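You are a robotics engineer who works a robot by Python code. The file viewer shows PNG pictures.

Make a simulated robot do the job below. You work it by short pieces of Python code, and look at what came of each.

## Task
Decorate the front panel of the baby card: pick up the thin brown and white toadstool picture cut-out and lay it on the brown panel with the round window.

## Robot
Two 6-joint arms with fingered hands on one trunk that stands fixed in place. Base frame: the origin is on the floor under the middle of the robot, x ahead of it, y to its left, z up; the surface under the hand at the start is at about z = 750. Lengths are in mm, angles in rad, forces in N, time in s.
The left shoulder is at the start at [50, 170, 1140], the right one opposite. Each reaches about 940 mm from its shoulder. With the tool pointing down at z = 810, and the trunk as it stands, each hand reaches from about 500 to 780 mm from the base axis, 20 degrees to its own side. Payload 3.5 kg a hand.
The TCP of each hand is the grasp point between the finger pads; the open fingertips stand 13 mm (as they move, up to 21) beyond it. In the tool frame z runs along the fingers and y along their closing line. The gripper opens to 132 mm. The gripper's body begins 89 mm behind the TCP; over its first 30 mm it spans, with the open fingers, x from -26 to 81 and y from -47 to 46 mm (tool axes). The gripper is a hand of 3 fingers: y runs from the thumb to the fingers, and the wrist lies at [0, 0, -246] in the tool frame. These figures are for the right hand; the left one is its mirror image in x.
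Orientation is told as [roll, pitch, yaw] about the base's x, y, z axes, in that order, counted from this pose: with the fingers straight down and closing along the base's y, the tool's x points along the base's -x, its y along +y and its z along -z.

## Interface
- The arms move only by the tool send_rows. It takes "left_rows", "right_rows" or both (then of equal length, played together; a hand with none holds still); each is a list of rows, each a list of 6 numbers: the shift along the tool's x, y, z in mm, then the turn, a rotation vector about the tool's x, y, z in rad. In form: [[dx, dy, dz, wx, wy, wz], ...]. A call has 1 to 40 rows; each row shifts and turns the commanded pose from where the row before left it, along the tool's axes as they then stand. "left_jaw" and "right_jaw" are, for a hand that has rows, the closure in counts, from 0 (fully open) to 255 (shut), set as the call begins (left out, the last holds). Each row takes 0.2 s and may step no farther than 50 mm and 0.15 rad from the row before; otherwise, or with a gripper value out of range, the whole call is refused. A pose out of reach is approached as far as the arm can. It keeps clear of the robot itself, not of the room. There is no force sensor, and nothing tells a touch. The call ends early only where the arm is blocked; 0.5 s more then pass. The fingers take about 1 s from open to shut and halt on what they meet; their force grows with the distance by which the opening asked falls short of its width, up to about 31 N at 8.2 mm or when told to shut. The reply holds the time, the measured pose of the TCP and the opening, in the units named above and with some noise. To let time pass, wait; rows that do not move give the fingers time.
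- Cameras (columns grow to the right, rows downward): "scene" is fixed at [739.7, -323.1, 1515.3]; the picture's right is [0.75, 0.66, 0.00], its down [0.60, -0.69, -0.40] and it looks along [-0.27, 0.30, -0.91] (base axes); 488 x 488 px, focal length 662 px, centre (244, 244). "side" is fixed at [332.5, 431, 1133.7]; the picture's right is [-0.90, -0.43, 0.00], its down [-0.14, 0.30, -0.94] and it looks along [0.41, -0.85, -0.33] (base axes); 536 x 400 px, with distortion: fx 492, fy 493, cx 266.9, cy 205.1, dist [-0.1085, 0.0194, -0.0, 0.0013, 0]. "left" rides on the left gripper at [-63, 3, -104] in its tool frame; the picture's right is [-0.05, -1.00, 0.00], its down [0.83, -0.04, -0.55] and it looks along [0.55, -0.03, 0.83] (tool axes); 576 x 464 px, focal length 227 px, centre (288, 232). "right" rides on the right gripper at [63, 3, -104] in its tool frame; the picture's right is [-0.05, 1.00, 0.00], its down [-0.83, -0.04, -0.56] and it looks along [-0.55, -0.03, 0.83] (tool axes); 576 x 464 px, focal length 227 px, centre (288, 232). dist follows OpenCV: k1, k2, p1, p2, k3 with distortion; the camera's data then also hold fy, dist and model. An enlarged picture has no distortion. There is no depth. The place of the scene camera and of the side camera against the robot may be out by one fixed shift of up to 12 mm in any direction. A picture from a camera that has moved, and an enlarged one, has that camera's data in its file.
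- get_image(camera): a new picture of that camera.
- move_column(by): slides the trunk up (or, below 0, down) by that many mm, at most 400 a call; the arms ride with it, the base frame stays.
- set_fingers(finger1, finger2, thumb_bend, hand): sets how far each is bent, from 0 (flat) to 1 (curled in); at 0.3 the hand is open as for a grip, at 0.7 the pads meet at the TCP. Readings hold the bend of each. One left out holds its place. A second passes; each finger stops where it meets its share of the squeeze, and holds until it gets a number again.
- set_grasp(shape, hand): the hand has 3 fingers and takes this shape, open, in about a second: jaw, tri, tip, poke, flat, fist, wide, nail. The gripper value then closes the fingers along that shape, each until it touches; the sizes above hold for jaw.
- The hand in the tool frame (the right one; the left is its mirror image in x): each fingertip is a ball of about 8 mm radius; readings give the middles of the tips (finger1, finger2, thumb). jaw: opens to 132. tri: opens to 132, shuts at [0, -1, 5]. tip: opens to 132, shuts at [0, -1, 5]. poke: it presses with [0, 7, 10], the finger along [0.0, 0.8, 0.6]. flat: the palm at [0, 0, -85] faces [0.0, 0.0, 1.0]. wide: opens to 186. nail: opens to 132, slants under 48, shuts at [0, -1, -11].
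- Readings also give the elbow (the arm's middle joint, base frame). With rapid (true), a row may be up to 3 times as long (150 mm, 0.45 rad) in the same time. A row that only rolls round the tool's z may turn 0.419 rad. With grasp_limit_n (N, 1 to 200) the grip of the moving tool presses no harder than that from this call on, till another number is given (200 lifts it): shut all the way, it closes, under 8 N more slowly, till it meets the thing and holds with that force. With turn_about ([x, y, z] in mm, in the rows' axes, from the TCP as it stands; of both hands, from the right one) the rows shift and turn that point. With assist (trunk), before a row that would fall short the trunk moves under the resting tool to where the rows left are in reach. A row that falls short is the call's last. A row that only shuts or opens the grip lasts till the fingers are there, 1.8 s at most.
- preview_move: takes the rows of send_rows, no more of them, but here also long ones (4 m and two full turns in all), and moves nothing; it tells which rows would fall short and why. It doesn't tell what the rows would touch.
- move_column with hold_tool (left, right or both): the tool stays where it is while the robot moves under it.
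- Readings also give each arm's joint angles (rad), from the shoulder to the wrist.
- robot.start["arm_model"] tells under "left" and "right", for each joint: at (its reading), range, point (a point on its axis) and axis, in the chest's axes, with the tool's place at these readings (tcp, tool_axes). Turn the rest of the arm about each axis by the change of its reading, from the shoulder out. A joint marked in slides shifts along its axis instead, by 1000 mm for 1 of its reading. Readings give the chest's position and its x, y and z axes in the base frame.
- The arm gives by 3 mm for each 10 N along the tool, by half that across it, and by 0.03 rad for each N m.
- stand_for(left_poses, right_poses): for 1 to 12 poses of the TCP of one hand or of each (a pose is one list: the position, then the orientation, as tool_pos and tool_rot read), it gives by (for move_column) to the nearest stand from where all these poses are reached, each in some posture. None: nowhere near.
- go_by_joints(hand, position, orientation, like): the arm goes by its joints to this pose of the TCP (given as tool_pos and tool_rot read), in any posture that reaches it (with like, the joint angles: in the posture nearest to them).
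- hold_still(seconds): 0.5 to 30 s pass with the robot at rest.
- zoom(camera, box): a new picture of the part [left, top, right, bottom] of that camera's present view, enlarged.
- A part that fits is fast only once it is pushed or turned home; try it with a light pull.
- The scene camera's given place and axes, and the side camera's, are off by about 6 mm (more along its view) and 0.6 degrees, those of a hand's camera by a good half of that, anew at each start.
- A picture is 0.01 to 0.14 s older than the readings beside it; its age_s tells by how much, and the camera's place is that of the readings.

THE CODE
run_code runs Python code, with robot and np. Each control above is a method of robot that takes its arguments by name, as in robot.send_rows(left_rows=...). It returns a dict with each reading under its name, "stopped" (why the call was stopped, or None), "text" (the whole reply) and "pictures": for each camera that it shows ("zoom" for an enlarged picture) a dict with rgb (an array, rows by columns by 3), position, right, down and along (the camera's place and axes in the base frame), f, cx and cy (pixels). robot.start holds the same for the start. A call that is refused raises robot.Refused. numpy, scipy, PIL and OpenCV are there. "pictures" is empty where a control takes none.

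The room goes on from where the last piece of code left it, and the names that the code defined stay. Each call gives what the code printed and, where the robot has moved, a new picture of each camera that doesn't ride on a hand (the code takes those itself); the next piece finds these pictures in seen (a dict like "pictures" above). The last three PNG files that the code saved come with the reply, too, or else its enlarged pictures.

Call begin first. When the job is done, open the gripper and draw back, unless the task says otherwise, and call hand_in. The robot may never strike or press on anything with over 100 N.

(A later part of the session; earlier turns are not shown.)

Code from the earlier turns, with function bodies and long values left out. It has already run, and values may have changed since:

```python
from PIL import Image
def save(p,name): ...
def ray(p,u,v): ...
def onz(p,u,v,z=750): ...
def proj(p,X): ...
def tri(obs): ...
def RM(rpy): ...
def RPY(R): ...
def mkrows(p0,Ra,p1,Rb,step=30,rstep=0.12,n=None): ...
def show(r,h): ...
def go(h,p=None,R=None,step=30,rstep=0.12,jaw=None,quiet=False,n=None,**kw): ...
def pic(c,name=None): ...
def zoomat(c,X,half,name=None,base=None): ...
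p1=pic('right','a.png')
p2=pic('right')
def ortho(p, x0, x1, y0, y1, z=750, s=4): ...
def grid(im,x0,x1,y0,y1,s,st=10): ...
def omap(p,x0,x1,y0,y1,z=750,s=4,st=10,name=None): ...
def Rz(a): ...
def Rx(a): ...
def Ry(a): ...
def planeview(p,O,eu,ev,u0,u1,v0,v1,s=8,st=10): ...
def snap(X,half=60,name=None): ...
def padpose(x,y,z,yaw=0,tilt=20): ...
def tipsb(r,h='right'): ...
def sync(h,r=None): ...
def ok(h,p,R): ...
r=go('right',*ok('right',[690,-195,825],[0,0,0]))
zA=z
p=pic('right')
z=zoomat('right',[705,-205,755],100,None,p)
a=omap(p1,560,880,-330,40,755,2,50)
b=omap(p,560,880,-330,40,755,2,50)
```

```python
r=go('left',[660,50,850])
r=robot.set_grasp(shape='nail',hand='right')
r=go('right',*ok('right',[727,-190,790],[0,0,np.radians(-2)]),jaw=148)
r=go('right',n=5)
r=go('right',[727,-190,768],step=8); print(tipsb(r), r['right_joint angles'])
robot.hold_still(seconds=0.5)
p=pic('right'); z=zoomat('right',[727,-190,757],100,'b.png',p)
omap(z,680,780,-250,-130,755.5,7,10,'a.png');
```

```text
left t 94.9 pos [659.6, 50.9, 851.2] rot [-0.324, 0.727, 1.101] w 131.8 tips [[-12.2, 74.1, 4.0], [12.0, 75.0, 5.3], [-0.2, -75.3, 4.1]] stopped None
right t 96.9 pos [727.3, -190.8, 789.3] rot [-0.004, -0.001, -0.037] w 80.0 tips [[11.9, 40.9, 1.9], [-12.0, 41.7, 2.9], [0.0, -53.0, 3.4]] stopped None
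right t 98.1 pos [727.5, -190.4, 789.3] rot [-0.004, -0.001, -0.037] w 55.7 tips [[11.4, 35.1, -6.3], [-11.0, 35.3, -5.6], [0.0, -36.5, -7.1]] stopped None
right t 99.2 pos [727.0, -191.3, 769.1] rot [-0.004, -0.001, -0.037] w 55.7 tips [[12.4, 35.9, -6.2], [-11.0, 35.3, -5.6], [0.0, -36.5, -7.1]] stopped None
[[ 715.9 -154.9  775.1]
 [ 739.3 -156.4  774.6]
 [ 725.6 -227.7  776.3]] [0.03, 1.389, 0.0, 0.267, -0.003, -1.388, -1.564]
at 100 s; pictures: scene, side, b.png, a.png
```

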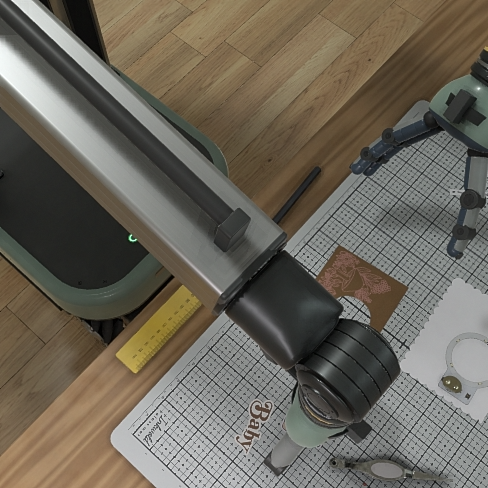

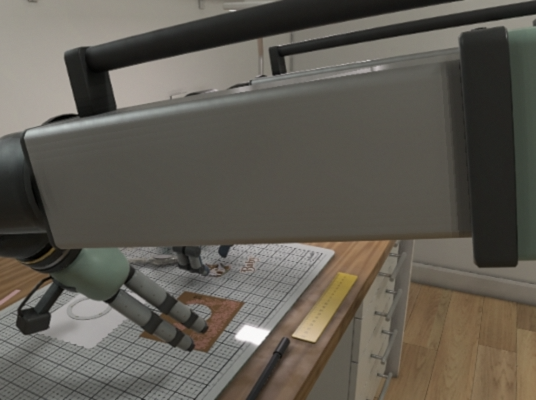

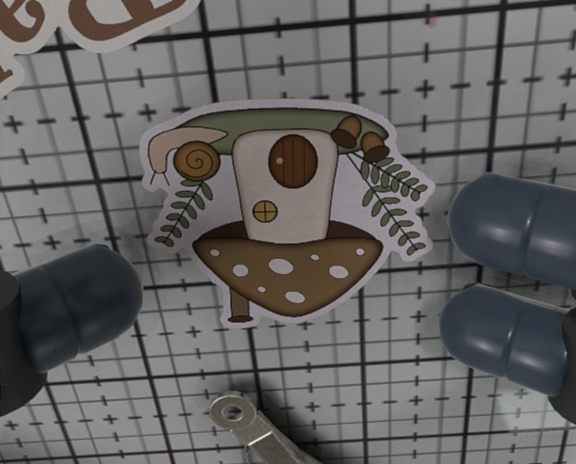

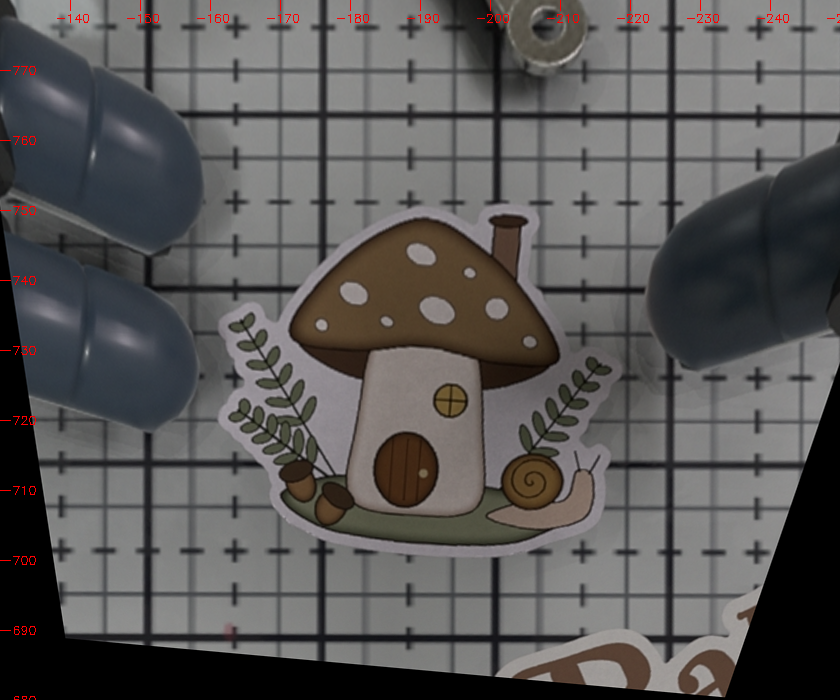

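```python
for zt in (763,761,760,759,758,757):
    r=go('right',[727,-190,zt],n=2,quiet=True); print(zt,r['right_tool_pos'],tipsb(r).tolist(),r['right_joint angles'][1],r['right_grip_width'])
p=pic('right'); z=zoomat('right',[727,-190,757],100,'b.png',p)
omap(z,680,780,-250,-130,755.5,7,10,'a.png'); z=zoomat('left',[727,-190,765],48,'c.png')
```

```text
763 [727.2, -191.3, 761.8] [[716.1, -154.9, 767.8], [739.5, -156.4, 767.3], [725.8, -227.7, 769.0]] 1.381 55.7
761 [728.5, -190.6, 761.9] [[717.4, -154.2, 767.9], [740.8, -155.7, 767.4], [727.1, -227.0, 769.1]] 1.379 55.7
760 [729.8, -190.3, 760.2] [[718.7, -153.9, 766.2], [742.1, -155.4, 765.7], [728.4, -226.7, 767.4]] 1.377 55.7
759 [728.9, -191.2, 759.5] [[717.8, -154.8, 765.5], [741.2, -156.3, 765.0], [727.5, -227.6, 766.7]] 1.377 55.7
758 [728.9, -191.0, 759.0] [[717.8, -154.6, 765.0], [741.2, -156.1, 764.5], [727.9, -228.8, 766.6]] 1.375 55.0
757 [728.8, -191.2, 759.0] [[717.7, -154.8, 765.0], [741.1, -156.3, 764.5], [727.8, -229.0, 766.6]] 1.375 54.9
at 104 s; pictures: scene, side, b.png, a.png, c.png
```

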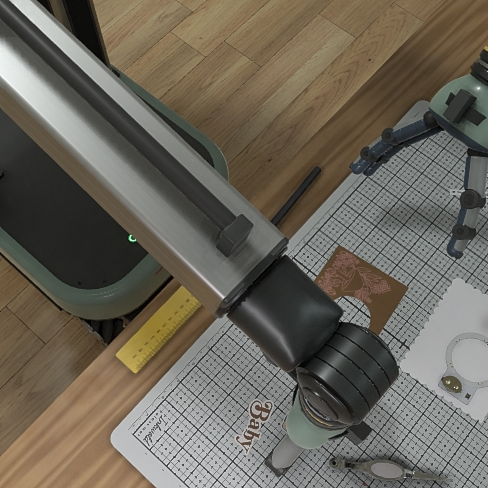

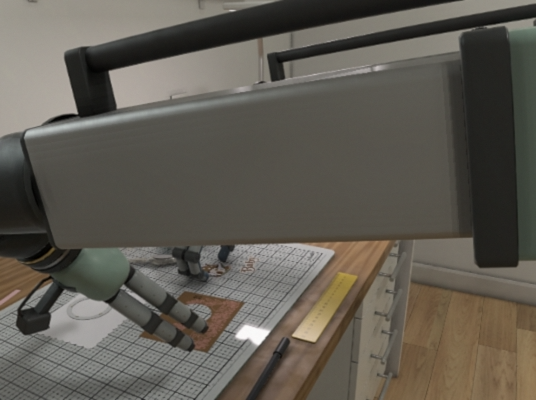

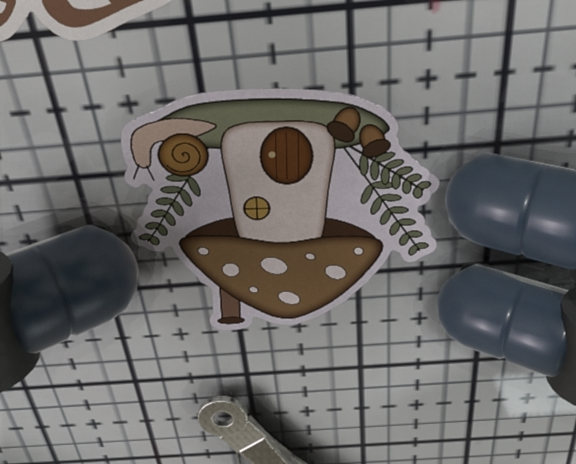

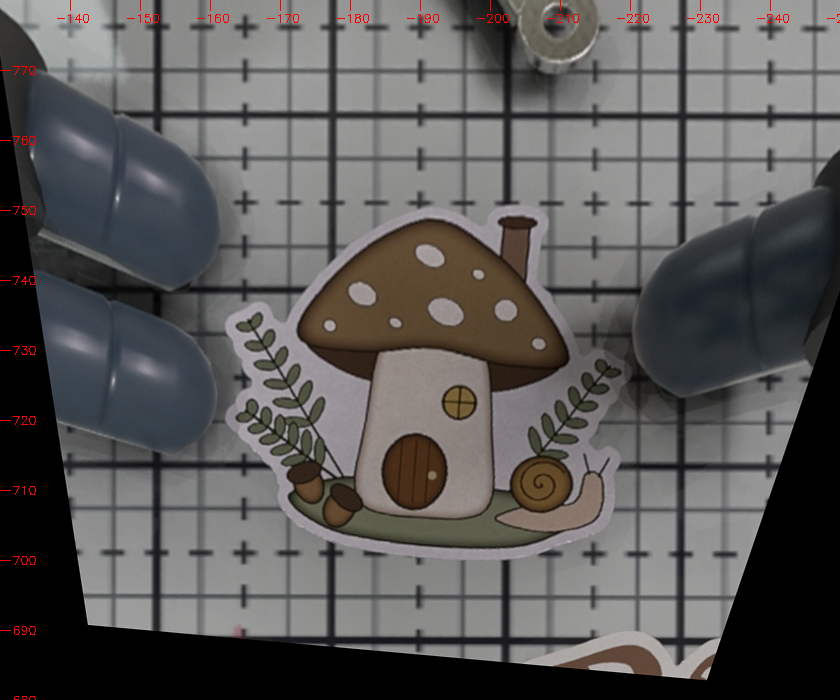

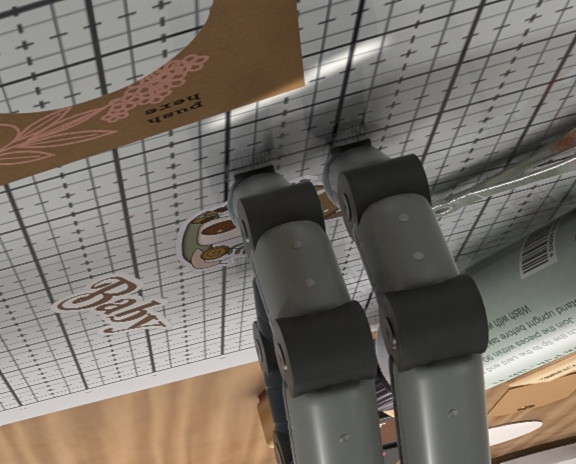

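```python
r=go('right',[727,-190,755],n=2,jaw=255,grasp_limit_n=5); print(tipsb(r).tolist(),r['right_bend'])
r=robot.hold_still(seconds=1.0); show(r,'right'); print(tipsb(r).tolist(),r['right_bend'])
p=pic('right'); z=zoomat('right',[727,-190,757],100,'b.png',p)
z=zoomat('left',[727,-190,765],48,'c.png')
z=robot.zoom(camera='side',box=[165,235,255,302])['pictures']['zoom']; save(z,'a.png')
```

```text
right t 104.9 pos [728.4, -190.1, 755.6] rot [-0.006, -0.003, -0.037] w 45.6 tips [[12.0, 35.0, -8.0], [-12.2, 22.6, -11.6], [-0.3, -37.3, -7.6]] stopped None
[[717.7, -154.6, 763.4], [741.4, -167.9, 767.1], [727.3, -227.3, 763.4]] [0.56, 0.65, 0.42]
right t 105.9 pos [728.4, -190.0, 755.6] rot [-0.007, -0.003, -0.036] w 38.5 tips [[12.0, 35.0, -8.0], [-11.8, 8.5, -10.1], [-0.3, -37.3, -7.6]] stopped None
[[717.6, -154.5, 763.3], [740.5, -181.9, 765.7], [727.3, -227.2, 763.5]] [0.56, 0.74, 0.42]
at 106 s; pictures: scene, side, b.png, c.png, a.png
```

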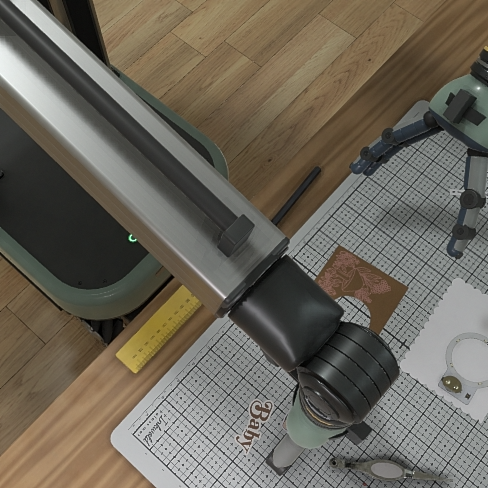

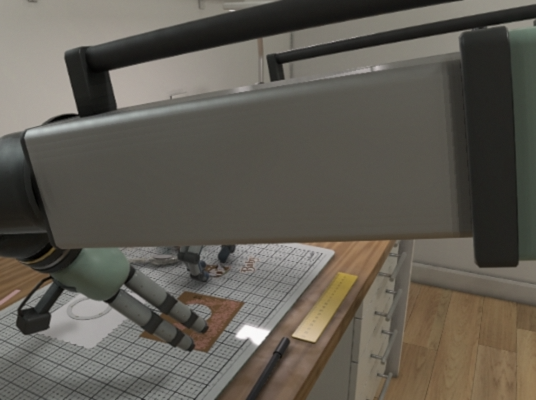

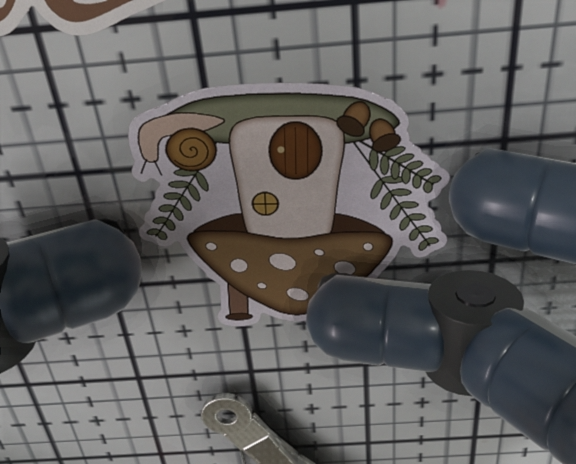

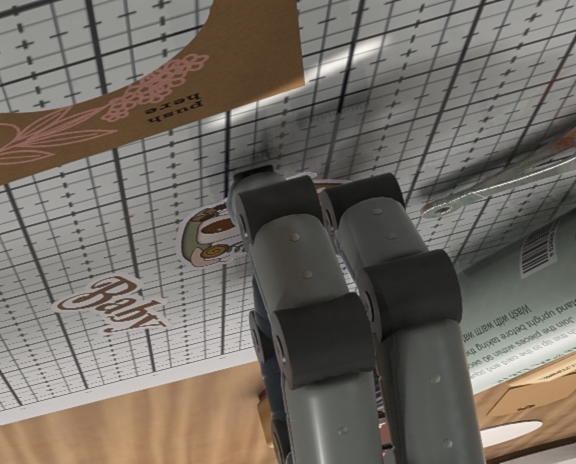

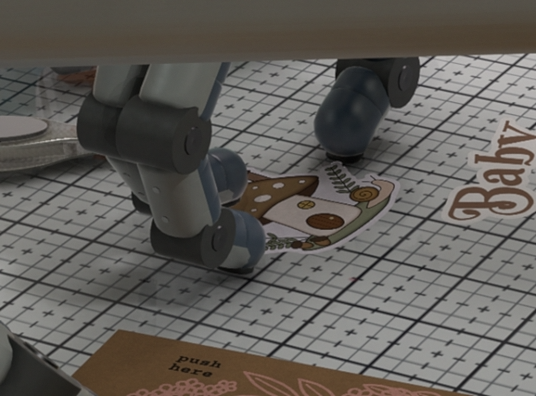

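```python
for zt in (756,757,758,759):
    r=go('right',[727,-190,zt],n=2,quiet=True); print(zt,r['right_tool_pos'],r['right_fingertips'],tipsb(r)[:,2].tolist(),r['right_grip_width'])
p=pic('right'); z=zoomat('right',[727,-190,757],100,'b.png',p)
z=robot.zoom(camera='side',box=[165,235,255,302])['pictures']['zoom']; save(z,'a.png')
```

```text
756 [728.1, -191.4, 756.3] [[12.1, 34.7, -8.9], [-11.8, 1.7, -11.8], [-0.8, -32.7, -11.3]] [765.0, 768.1, 767.7] 35.6
757 [728.2, -191.7, 756.3] [[11.5, 34.0, -8.6], [-11.8, 1.7, -11.8], [0.2, -32.1, -11.8]] [764.7, 768.1, 768.2] 36.0
758 [728.3, -190.9, 758.1] [[11.5, 34.0, -8.6], [-11.8, 1.7, -11.8], [-0.2, -31.5, -12.3]] [766.5, 769.9, 770.5] 35.9
759 [728.4, -190.1, 758.9] [[11.5, 34.0, -8.6], [-11.8, 1.7, -11.8], [-0.2, -31.5, -12.3]] [767.3, 770.7, 771.3] 35.9
at 109 s; pictures: scene, side, b.png, a.png
```

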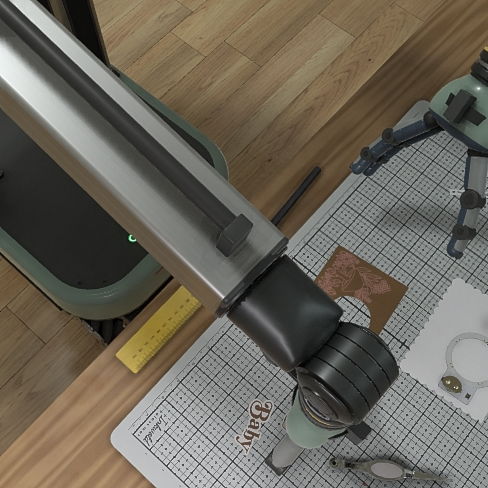

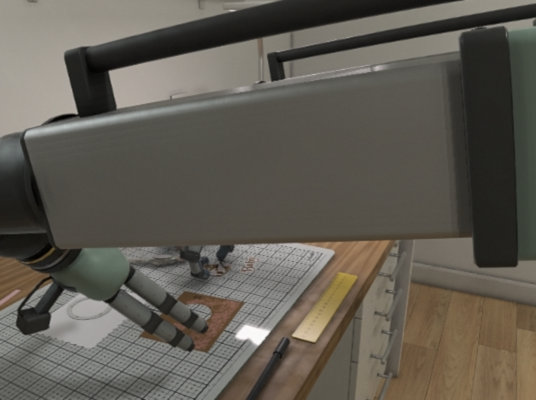

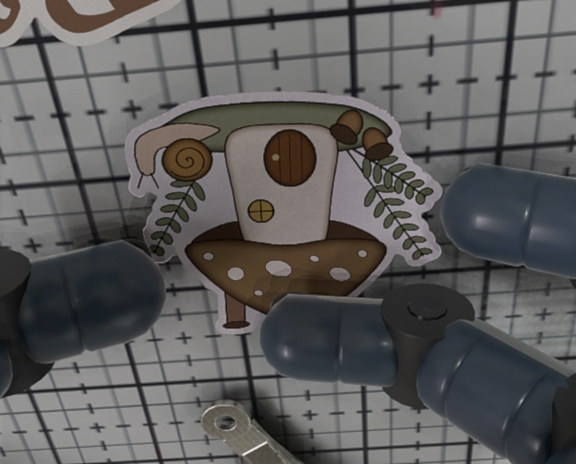

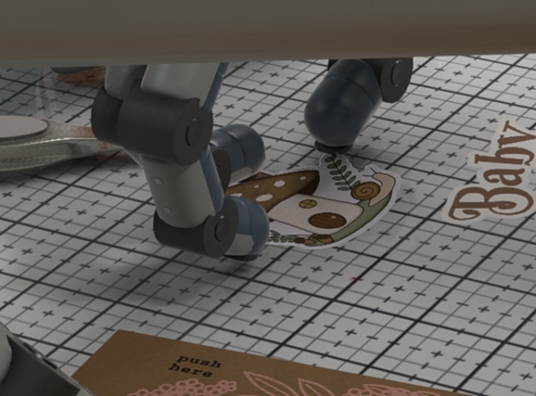

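```python
r=go('right',[727,-190,767],step=2); print(tipsb(r)[:,2].tolist())
p=pic('right'); z=zoomat('right',[727,-190,765],100,'b.png',p)
z=robot.zoom(camera='side',box=[165,235,255,302])['pictures']['zoom']; save(z,'a.png')
z=zoomat('left',[727,-190,765],48,'c.png')
```

```text
right t 109.8 pos [727.9, -190.6, 766.6] rot [-0.004, -0.003, -0.038] w 35.9 tips [[12.4, 31.9, -10.0], [-11.8, 1.7, -11.8], [0.2, -30.2, -11.5]] stopped None
[776.4, 778.4, 778.2]
at 110 s; pictures: scene, side, b.png, a.png, c.png
```

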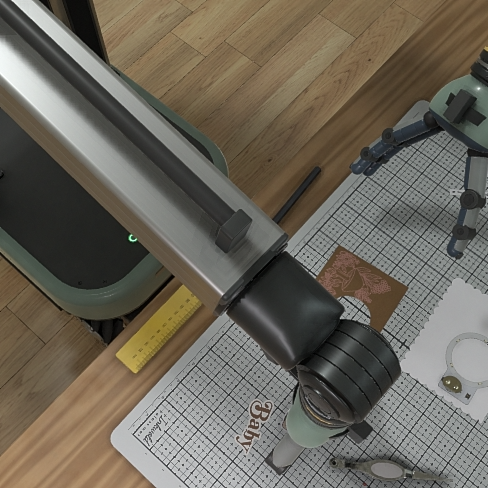

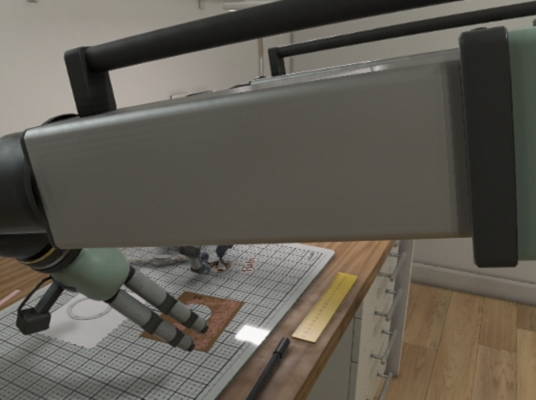

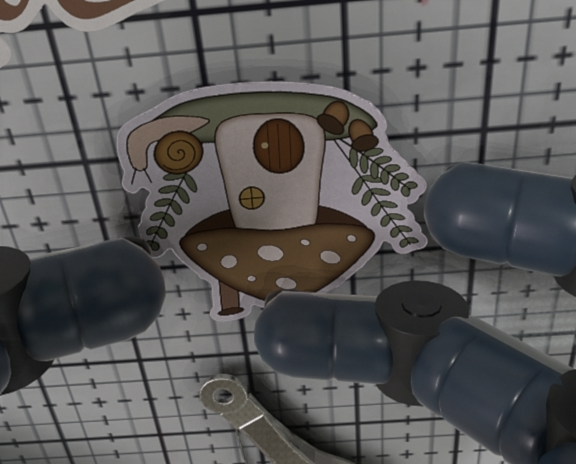

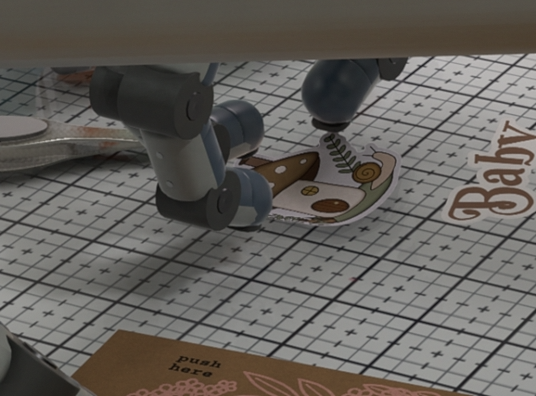

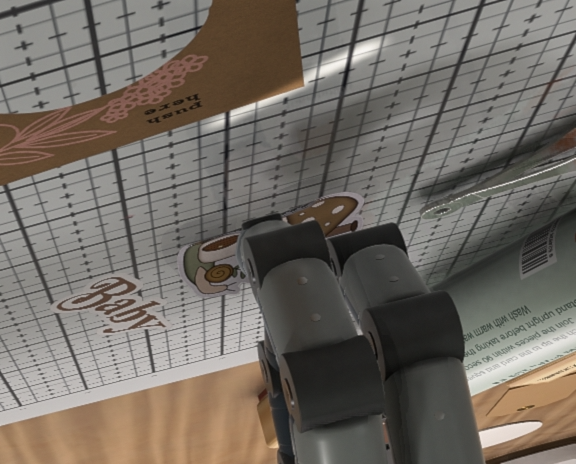

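```python
r=go('right',n=4,grasp_limit_n=1.5); print(tipsb(r)[:,2].tolist())
r=robot.hold_still(seconds=1.0); show(r,'right')
p=pic('right'); z=zoomat('right',[727,-190,765],100,'b.png',p)
z=robot.zoom(camera='side',box=[165,235,255,302])['pictures']['zoom']; save(z,'a.png')
```

```text
right t 110.8 pos [727.9, -190.8, 766.8] rot [-0.004, -0.003, -0.038] w 36.0 tips [[11.9, 32.6, -8.8], [-12.4, 3.7, -11.0], [0.2, -31.5, -12.6]] stopped None
[775.4, 777.8, 779.5]
right t 111.8 pos [727.9, -190.8, 766.8] rot [-0.004, -0.003, -0.038] w 36.0 tips [[11.9, 32.4, -9.8], [-12.4, 3.7, -11.0], [0.2, -31.5, -12.6]] stopped None
at 112 s; pictures: scene, side, b.png, a.png
```

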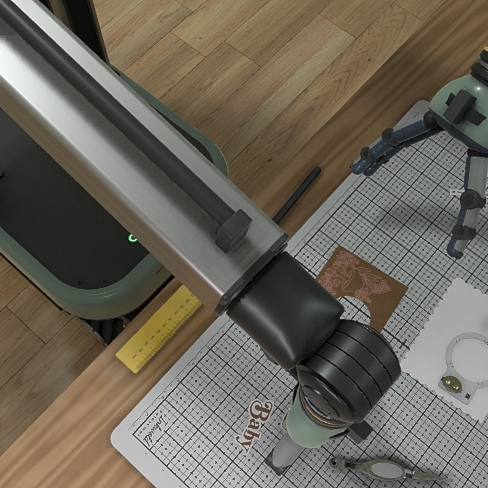

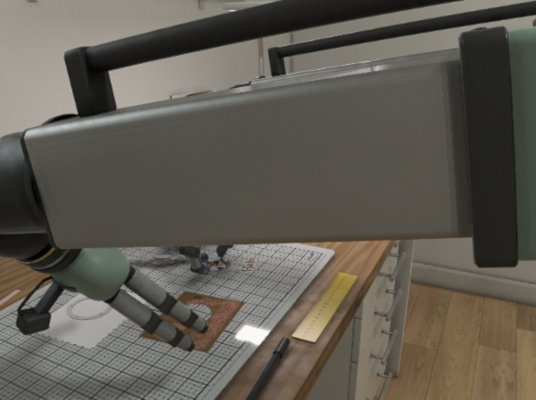

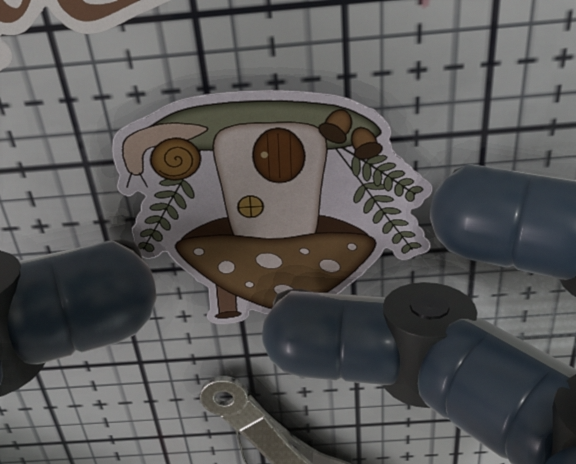

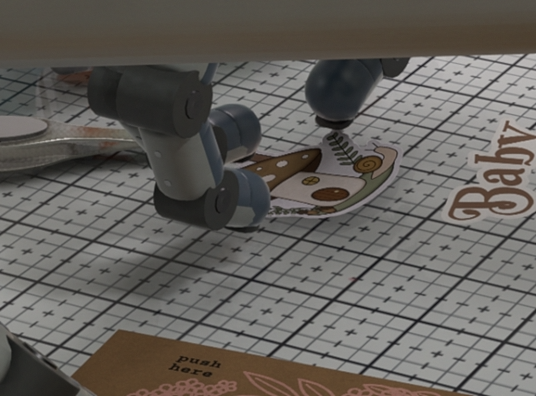

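```python
r=go('right',[727,-190,775],step=2); print(tipsb(r)[:,2].tolist())
r=robot.hold_still(seconds=0.5); show(r,'right')
p=pic('right'); zg=zoomat('right',[727,-190,773],100,'b.png',p); rg=r
z=robot.zoom(camera='side',box=[165,230,255,297])['pictures']['zoom']; save(z,'a.png')
omap(p1,600,760,-140,30,755.5,5,10,'c.png');
```

```text
right t 113.1 pos [728.3, -191.6, 774.5] rot [-0.004, -0.003, -0.038] w 36.0 tips [[11.9, 32.4, -9.8], [-12.4, 3.7, -11.0], [0.2, -31.5, -12.6]] stopped None
[784.1, 785.5, 787.2]
right t 113.6 pos [728.3, -191.6, 774.7] rot [-0.004, -0.003, -0.038] w 36.0 tips [[11.9, 32.4, -9.8], [-12.4, 3.7, -11.0], [0.2, -31.5, -12.6]] stopped None
at 114 s; pictures: scene, side, b.png, a.png, c.png
```

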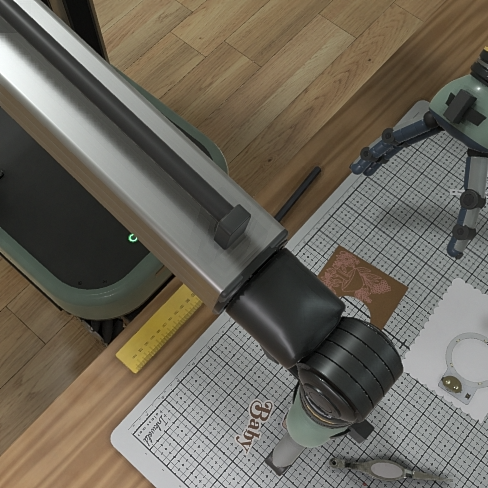

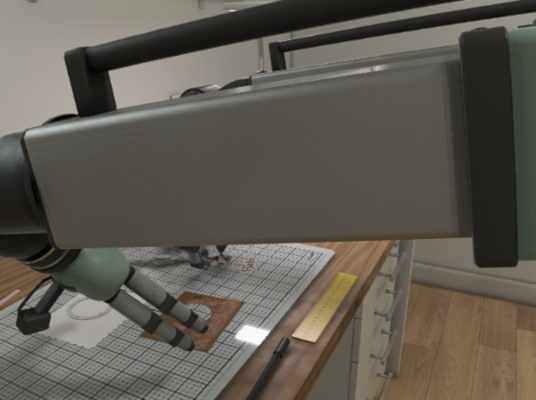

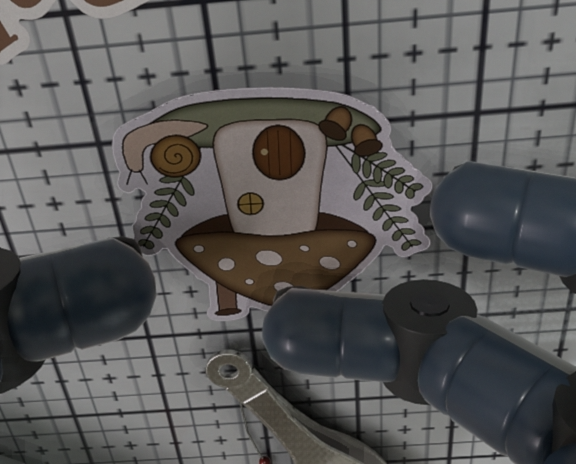

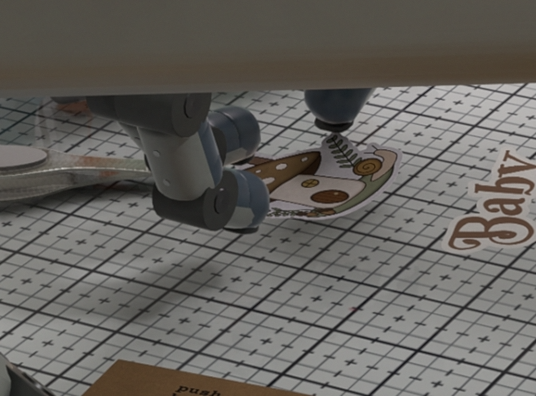

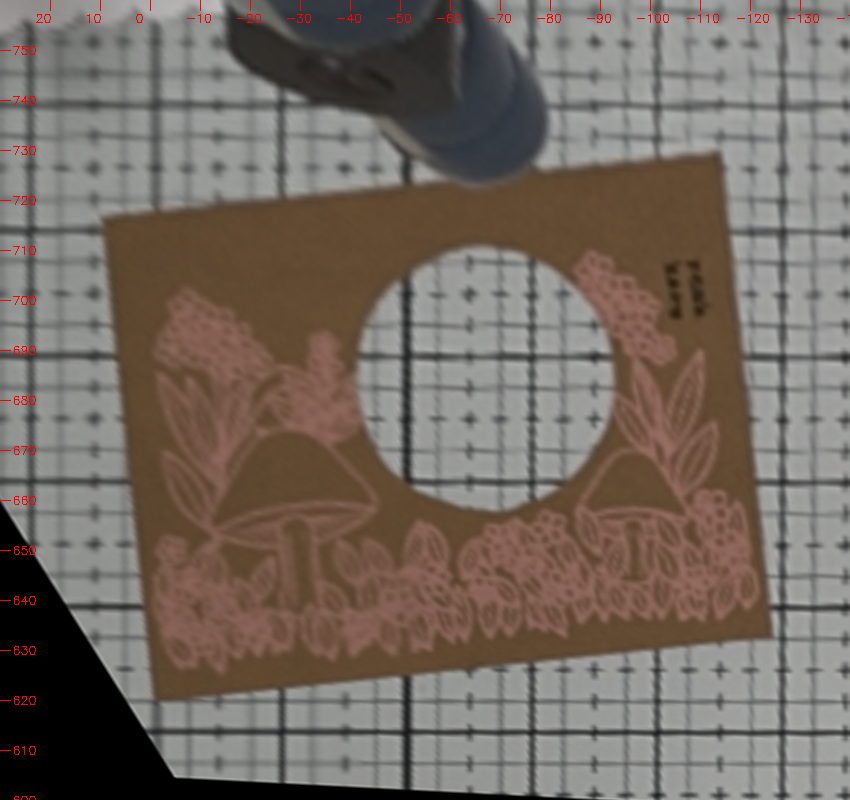

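```python
r=go('left',*ok('left',[630,170,930],[0,0,0]))
r=go('right',*ok('right',[652.3,-30.7,777],[0,0,np.radians(6)]),step=6); print(tipsb(r).tolist())
r=robot.hold_still(seconds=0.5)
p=pic('right'); z=zoomat('right',[655,-40,765],150,'b.png',p)
omap(p,600,740,-130,30,755.5,5,10,'c.png');
z=robot.zoom(camera='side',box=[120,260,250,357])['pictures']['zoom']; save(z,'a.png')
```

```text
left t 116.5 pos [629.8, 172.0, 930.1] rot [0.0, -0.003, 0.002] w 131.8 tips [[-12.2, 74.1, 4.0], [12.0, 75.0, 5.3], [-0.2, -75.3, 4.1]] stopped None
right t 123.0 pos [652.6, -31.0, 777.4] rot [-0.004, -0.002, 0.102] w 36.0 tips [[11.9, 32.4, -9.8], [-12.4, 3.7, -11.0], [0.2, -31.5, -12.6]] stopped None
[[637.4, 0.1, 787.0], [664.5, -26.0, 788.4], [655.6, -62.3, 790.1]]
at 123 s; pictures: scene, side, b.png, c.png, a.png
```

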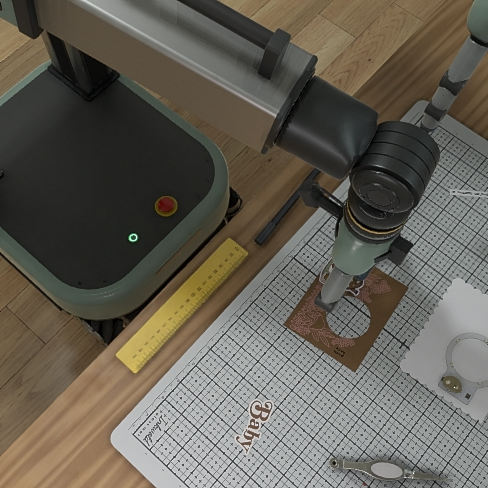

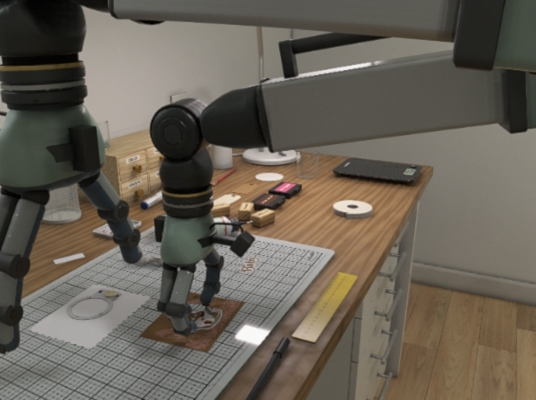

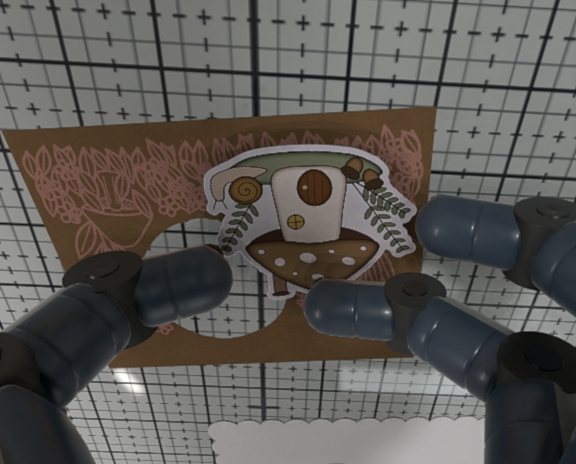

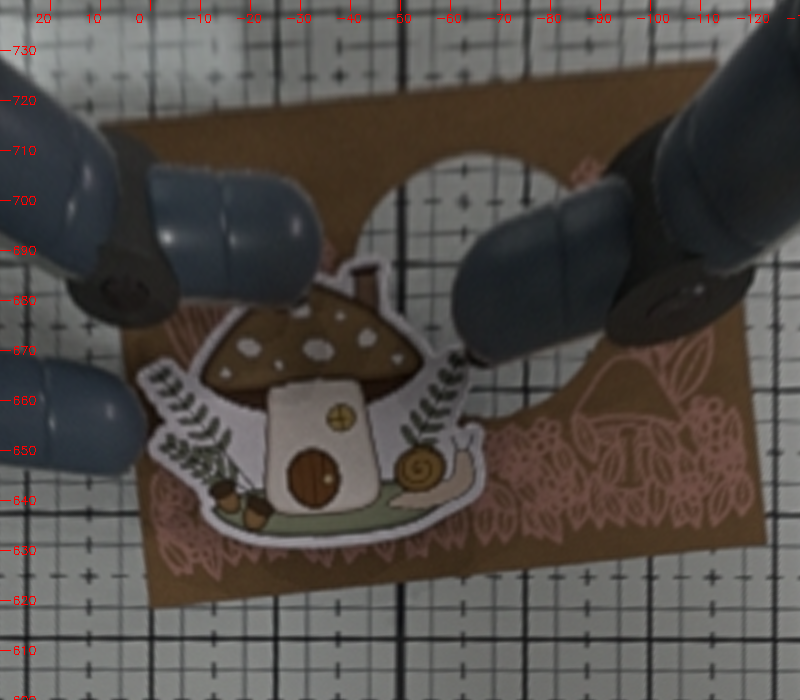

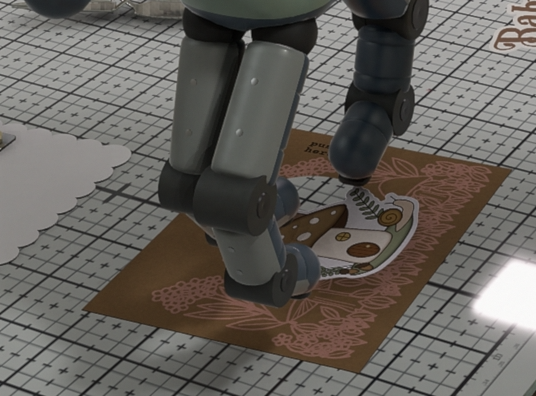

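```python
r=go('right',[652.3,-30.7,765],step=2.5); print(tipsb(r).tolist())
r=robot.hold_still(seconds=0.5)
p=pic('right'); z=zoomat('right',[655,-40,760],170,'b.png',p)
omap(z,600,720,-110,30,757,6,10,'c.png');
z=robot.zoom(camera='side',box=[145,285,235,352])['pictures']['zoom']; save(z,'a.png')
```

```text
right t 124.8 pos [653.7, -31.9, 764.5] rot [-0.004, -0.002, 0.102] w 36.0 tips [[11.9, 32.4, -9.8], [-12.4, 3.7, -11.0], [0.2, -31.5, -12.6]] stopped None
[[638.5, -0.8, 774.1], [665.6, -26.9, 775.5], [656.7, -63.2, 777.2]]
at 125 s; pictures: scene, side, b.png, c.png, a.png
```

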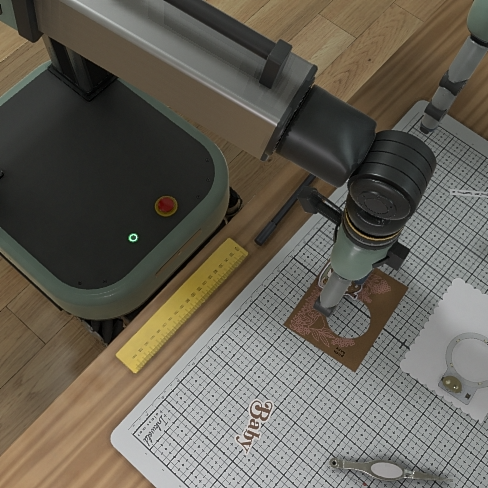

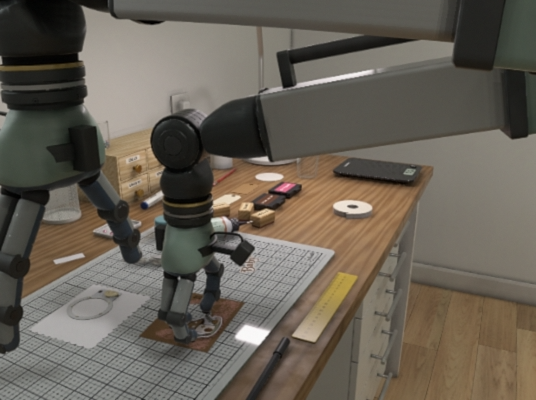

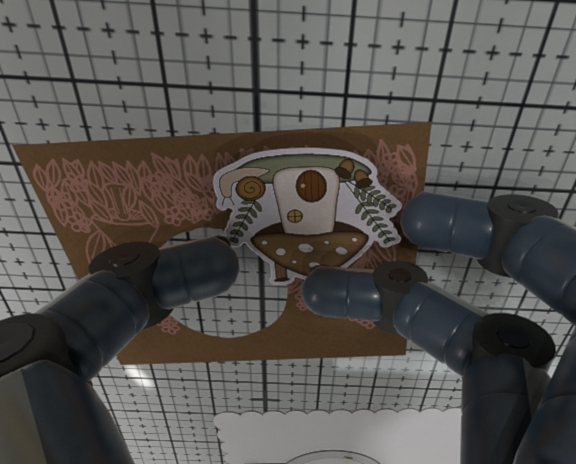

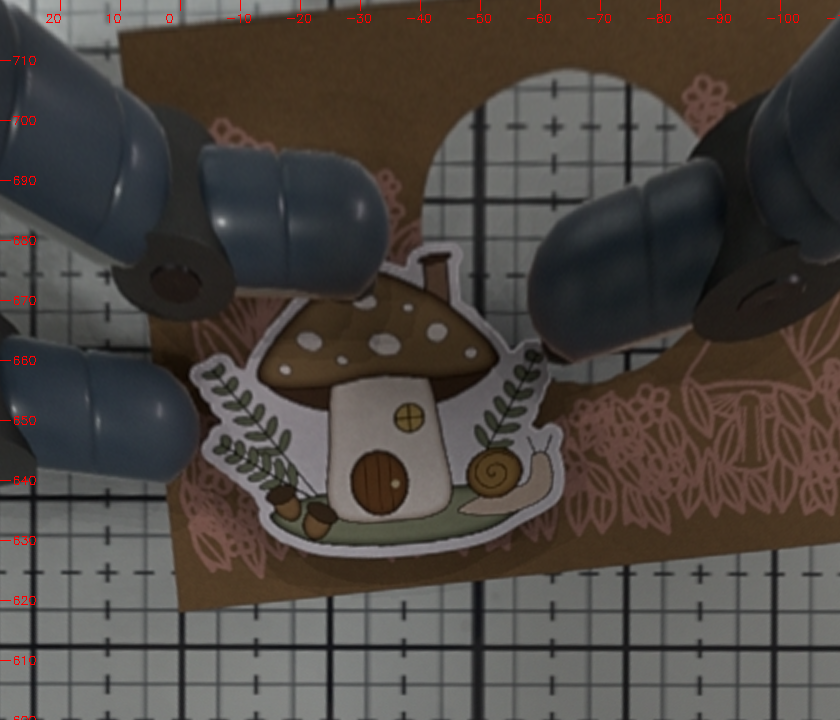

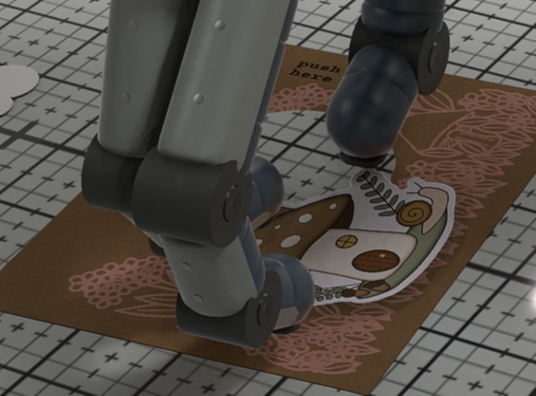

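```python
r=go('right',[651,-29.5,764.5],n=2)
r=go('right',[651,-29.5,762],n=3); print(tipsb(r).tolist())
r=go('right',n=6,jaw=148); print(tipsb(r).tolist())
r=robot.hold_still(seconds=1.0); show(r,'right')
p=pic('right'); z=zoomat('right',[655,-40,760],170,'b.png',p)
omap(z,600,720,-110,30,756,6,10,'c.png');
z=robot.zoom(camera='side',box=[145,285,235,352])['pictures']['zoom']; save(z,'a.png')
```

```text
right t 126.2 pos [651.9, -28.8, 765.6] rot [-0.004, -0.002, 0.102] w 36.0 tips [[11.9, 32.4, -9.8], [-12.4, 3.7, -11.0], [0.2, -31.5, -12.6]] stopped None
right t 126.9 pos [652.5, -30.9, 763.4] rot [-0.004, -0.002, 0.102] w 36.0 tips [[11.9, 32.4, -9.8], [-12.4, 3.7, -11.0], [0.2, -31.5, -12.6]] stopped None
[[637.3, 0.2, 773.0], [664.4, -25.9, 774.4], [655.5, -62.2, 776.1]]
right t 128.8 pos [652.5, -30.9, 763.2] rot [-0.004, -0.002, 0.102] w 55.4 tips [[11.9, 36.2, -6.3], [-12.2, 35.4, -5.9], [-0.8, -37.4, -6.7]] stopped None
[[637.0, 3.9, 769.3], [661.0, 5.6, 769.0], [657.1, -68.0, 770.1]]
right t 129.8 pos [652.5, -30.9, 763.2] rot [-0.004, -0.002, 0.102] w 55.4 tips [[11.9, 36.2, -6.3], [-12.2, 35.4, -5.9], [-0.8, -37.4, -6.7]] stopped None
at 130 s; pictures: scene, side, b.png, c.png, a.png
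```

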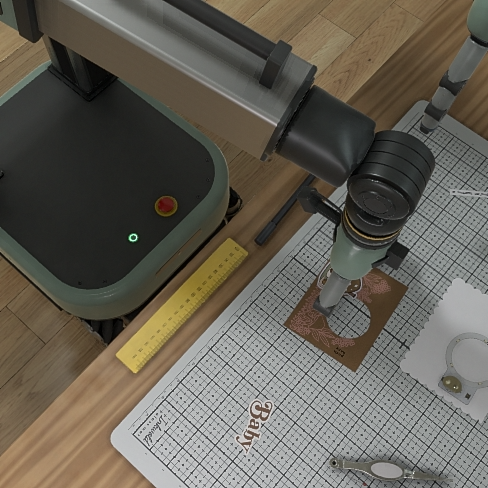

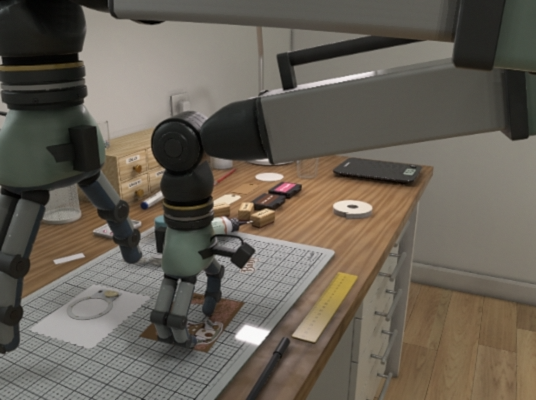

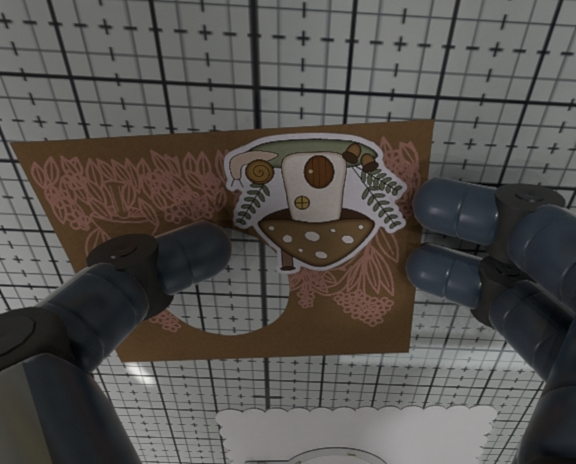

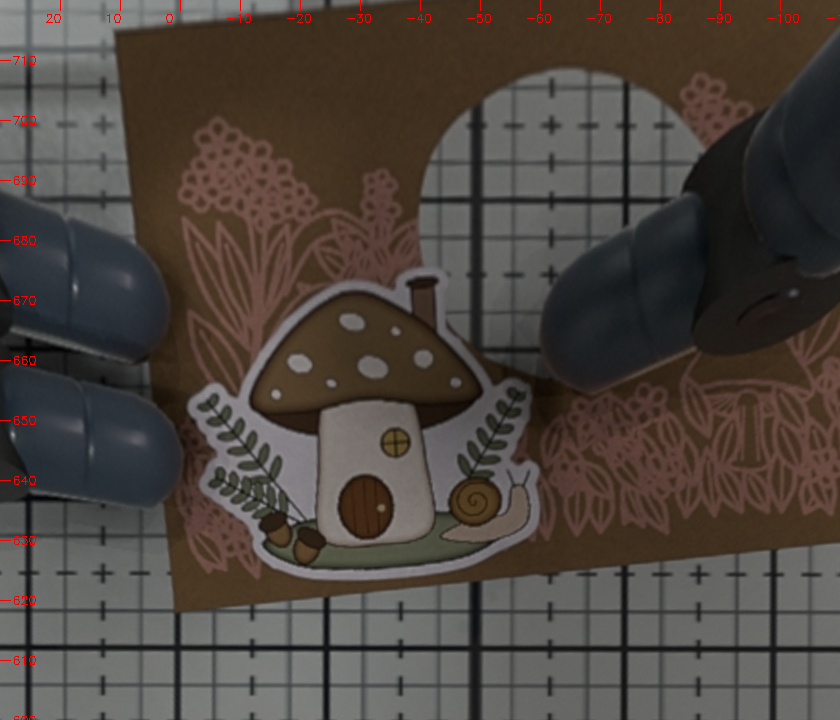

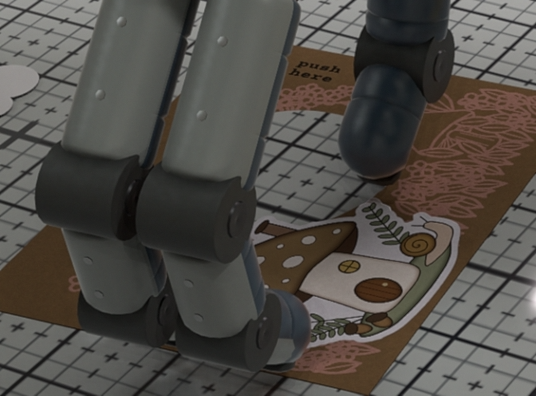

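```python
r=go('right',[651,-29.5,775],step=4)
r=go('right',[651,-29.5,810],step=15)
r=go('right',*ok('right',[682,-233,800],[0,0,np.radians(-72)]),jaw=185)
robot.hold_still(seconds=0.5)
p=pic('right','c.png'); zw=zoomat('right',[682,-233,756],80,None,p)
a=omap(zw,635,735,-285,-185,755.5,6,10); b=omap(p2,635,735,-285,-185,755.5,6,10)
Image.fromarray(np.hstack([a,b])).save('a.png')
z=robot.zoom(camera='scene',box=[270,230,420,380])['pictures']['zoom']; save(z,'b.png')
```

```text
right t 131.1 pos [651.9, -28.2, 775.6] rot [-0.004, -0.002, 0.102] w 55.4 tips [[11.9, 36.2, -6.3], [-12.2, 35.4, -5.9], [-0.8, -37.4, -6.7]] stopped None
right t 132.2 pos [652.2, -30.9, 811.3] rot [-0.004, -0.002, 0.102] w 55.4 tips [[11.9, 36.2, -6.3], [-12.2, 35.4, -5.9], [-0.8, -37.4, -6.7]] stopped None
right t 135.2 pos [681.0, -234.3, 800.6] rot [0.004, 0.0, -1.259] w 36.7 tips [[11.7, 25.6, -11.3], [-13.0, 26.2, -10.4], [0.1, -26.9, -12.3]] stopped None
at 136 s; pictures: scene, side, c.png, a.png, b.png
```

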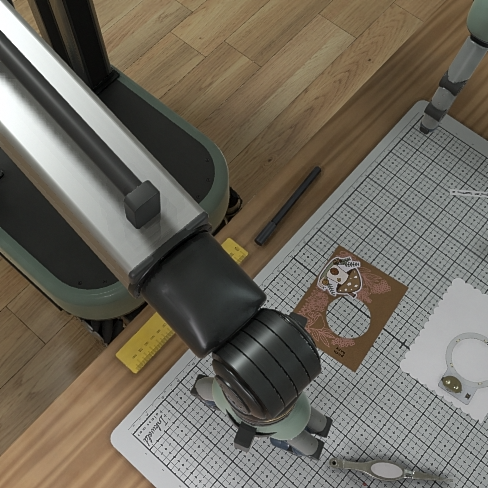

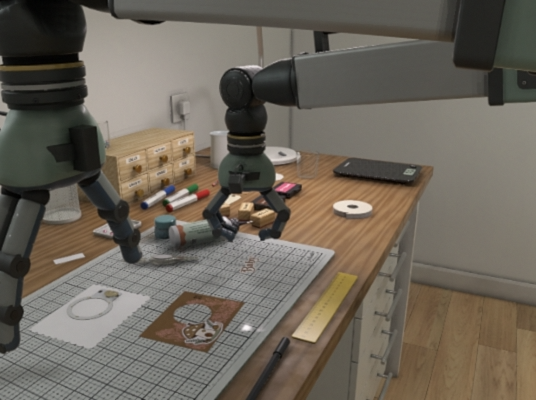

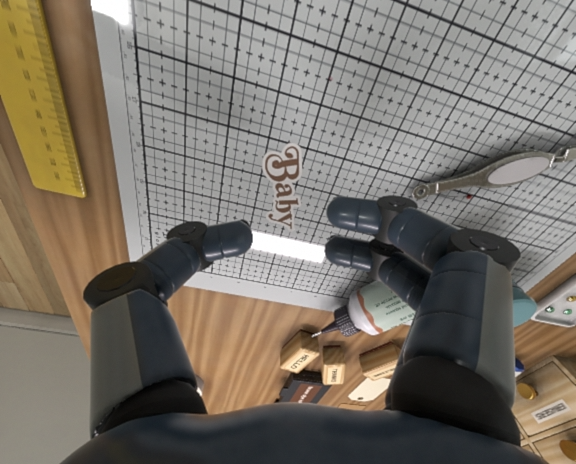

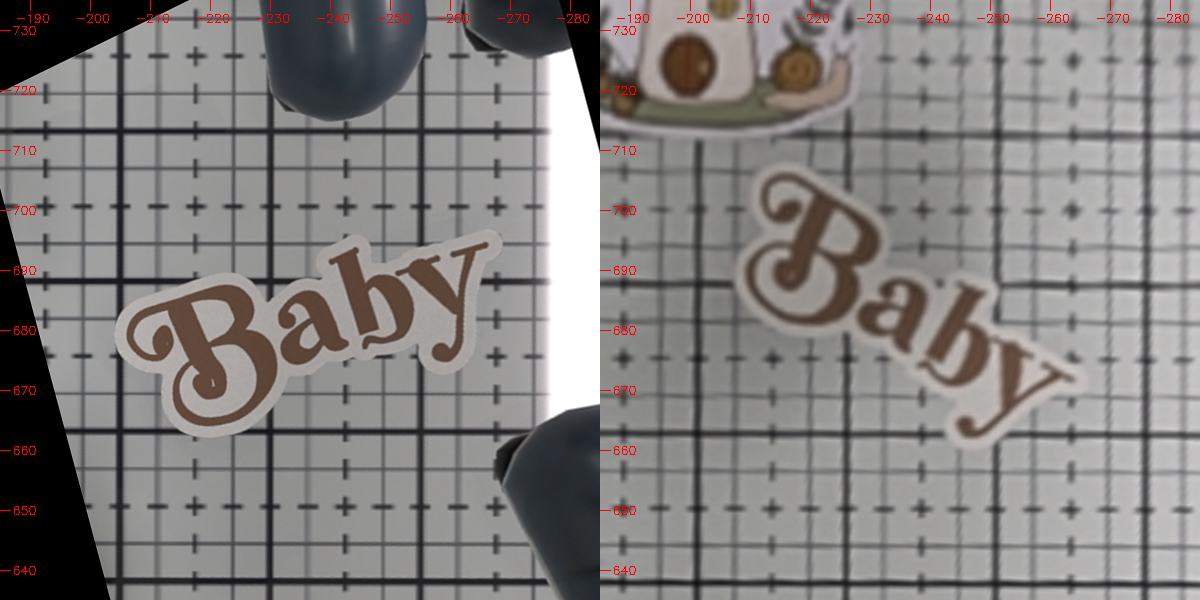

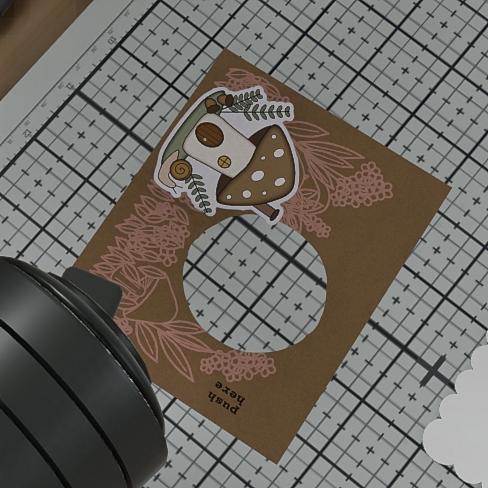

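```python
def wR(yawdeg): return RM([0,0,np.radians(yawdeg)])@Rx(-0.025)
ok('right',[680.5,-234.5,760],wR(-120))
r=go('right',*ok('right',[680.5,-234.5,765],wR(-72)),jaw=200,step=8,grasp_limit_n=5); print(tipsb(r).tolist())
r=go('right',[680.5,-234.5,758],n=3); print(tipsb(r).tolist())
p=pic('right'); zw=zoomat('right',[682,-233,756],110,'b.png',p)
omap(zw,635,735,-285,-185,755.5,6,10,'a.png');
```

```text
right t 137.1 pos [682.2, -234.7, 765.4] rot [0.032, -0.004, -1.257] w 28.0 tips [[12.2, 21.7, -10.7], [-11.6, 22.0, -10.2], [-0.1, -22.9, -10.6]] stopped None
[[698.7, -216.5, 776.7], [706.4, -239.0, 776.3], [660.1, -241.9, 775.3]]
right t 138.1 pos [681.8, -234.5, 758.0] rot [0.032, -0.004, -1.257] w 28.0 tips [[12.2, 21.7, -10.7], [-11.6, 22.0, -10.2], [-0.1, -22.9, -10.6]] stopped None
[[698.3, -216.3, 769.3], [706.0, -238.8, 768.9], [659.7, -241.7, 767.9]]
at 138 s; pictures: scene, side, b.png, a.png
```

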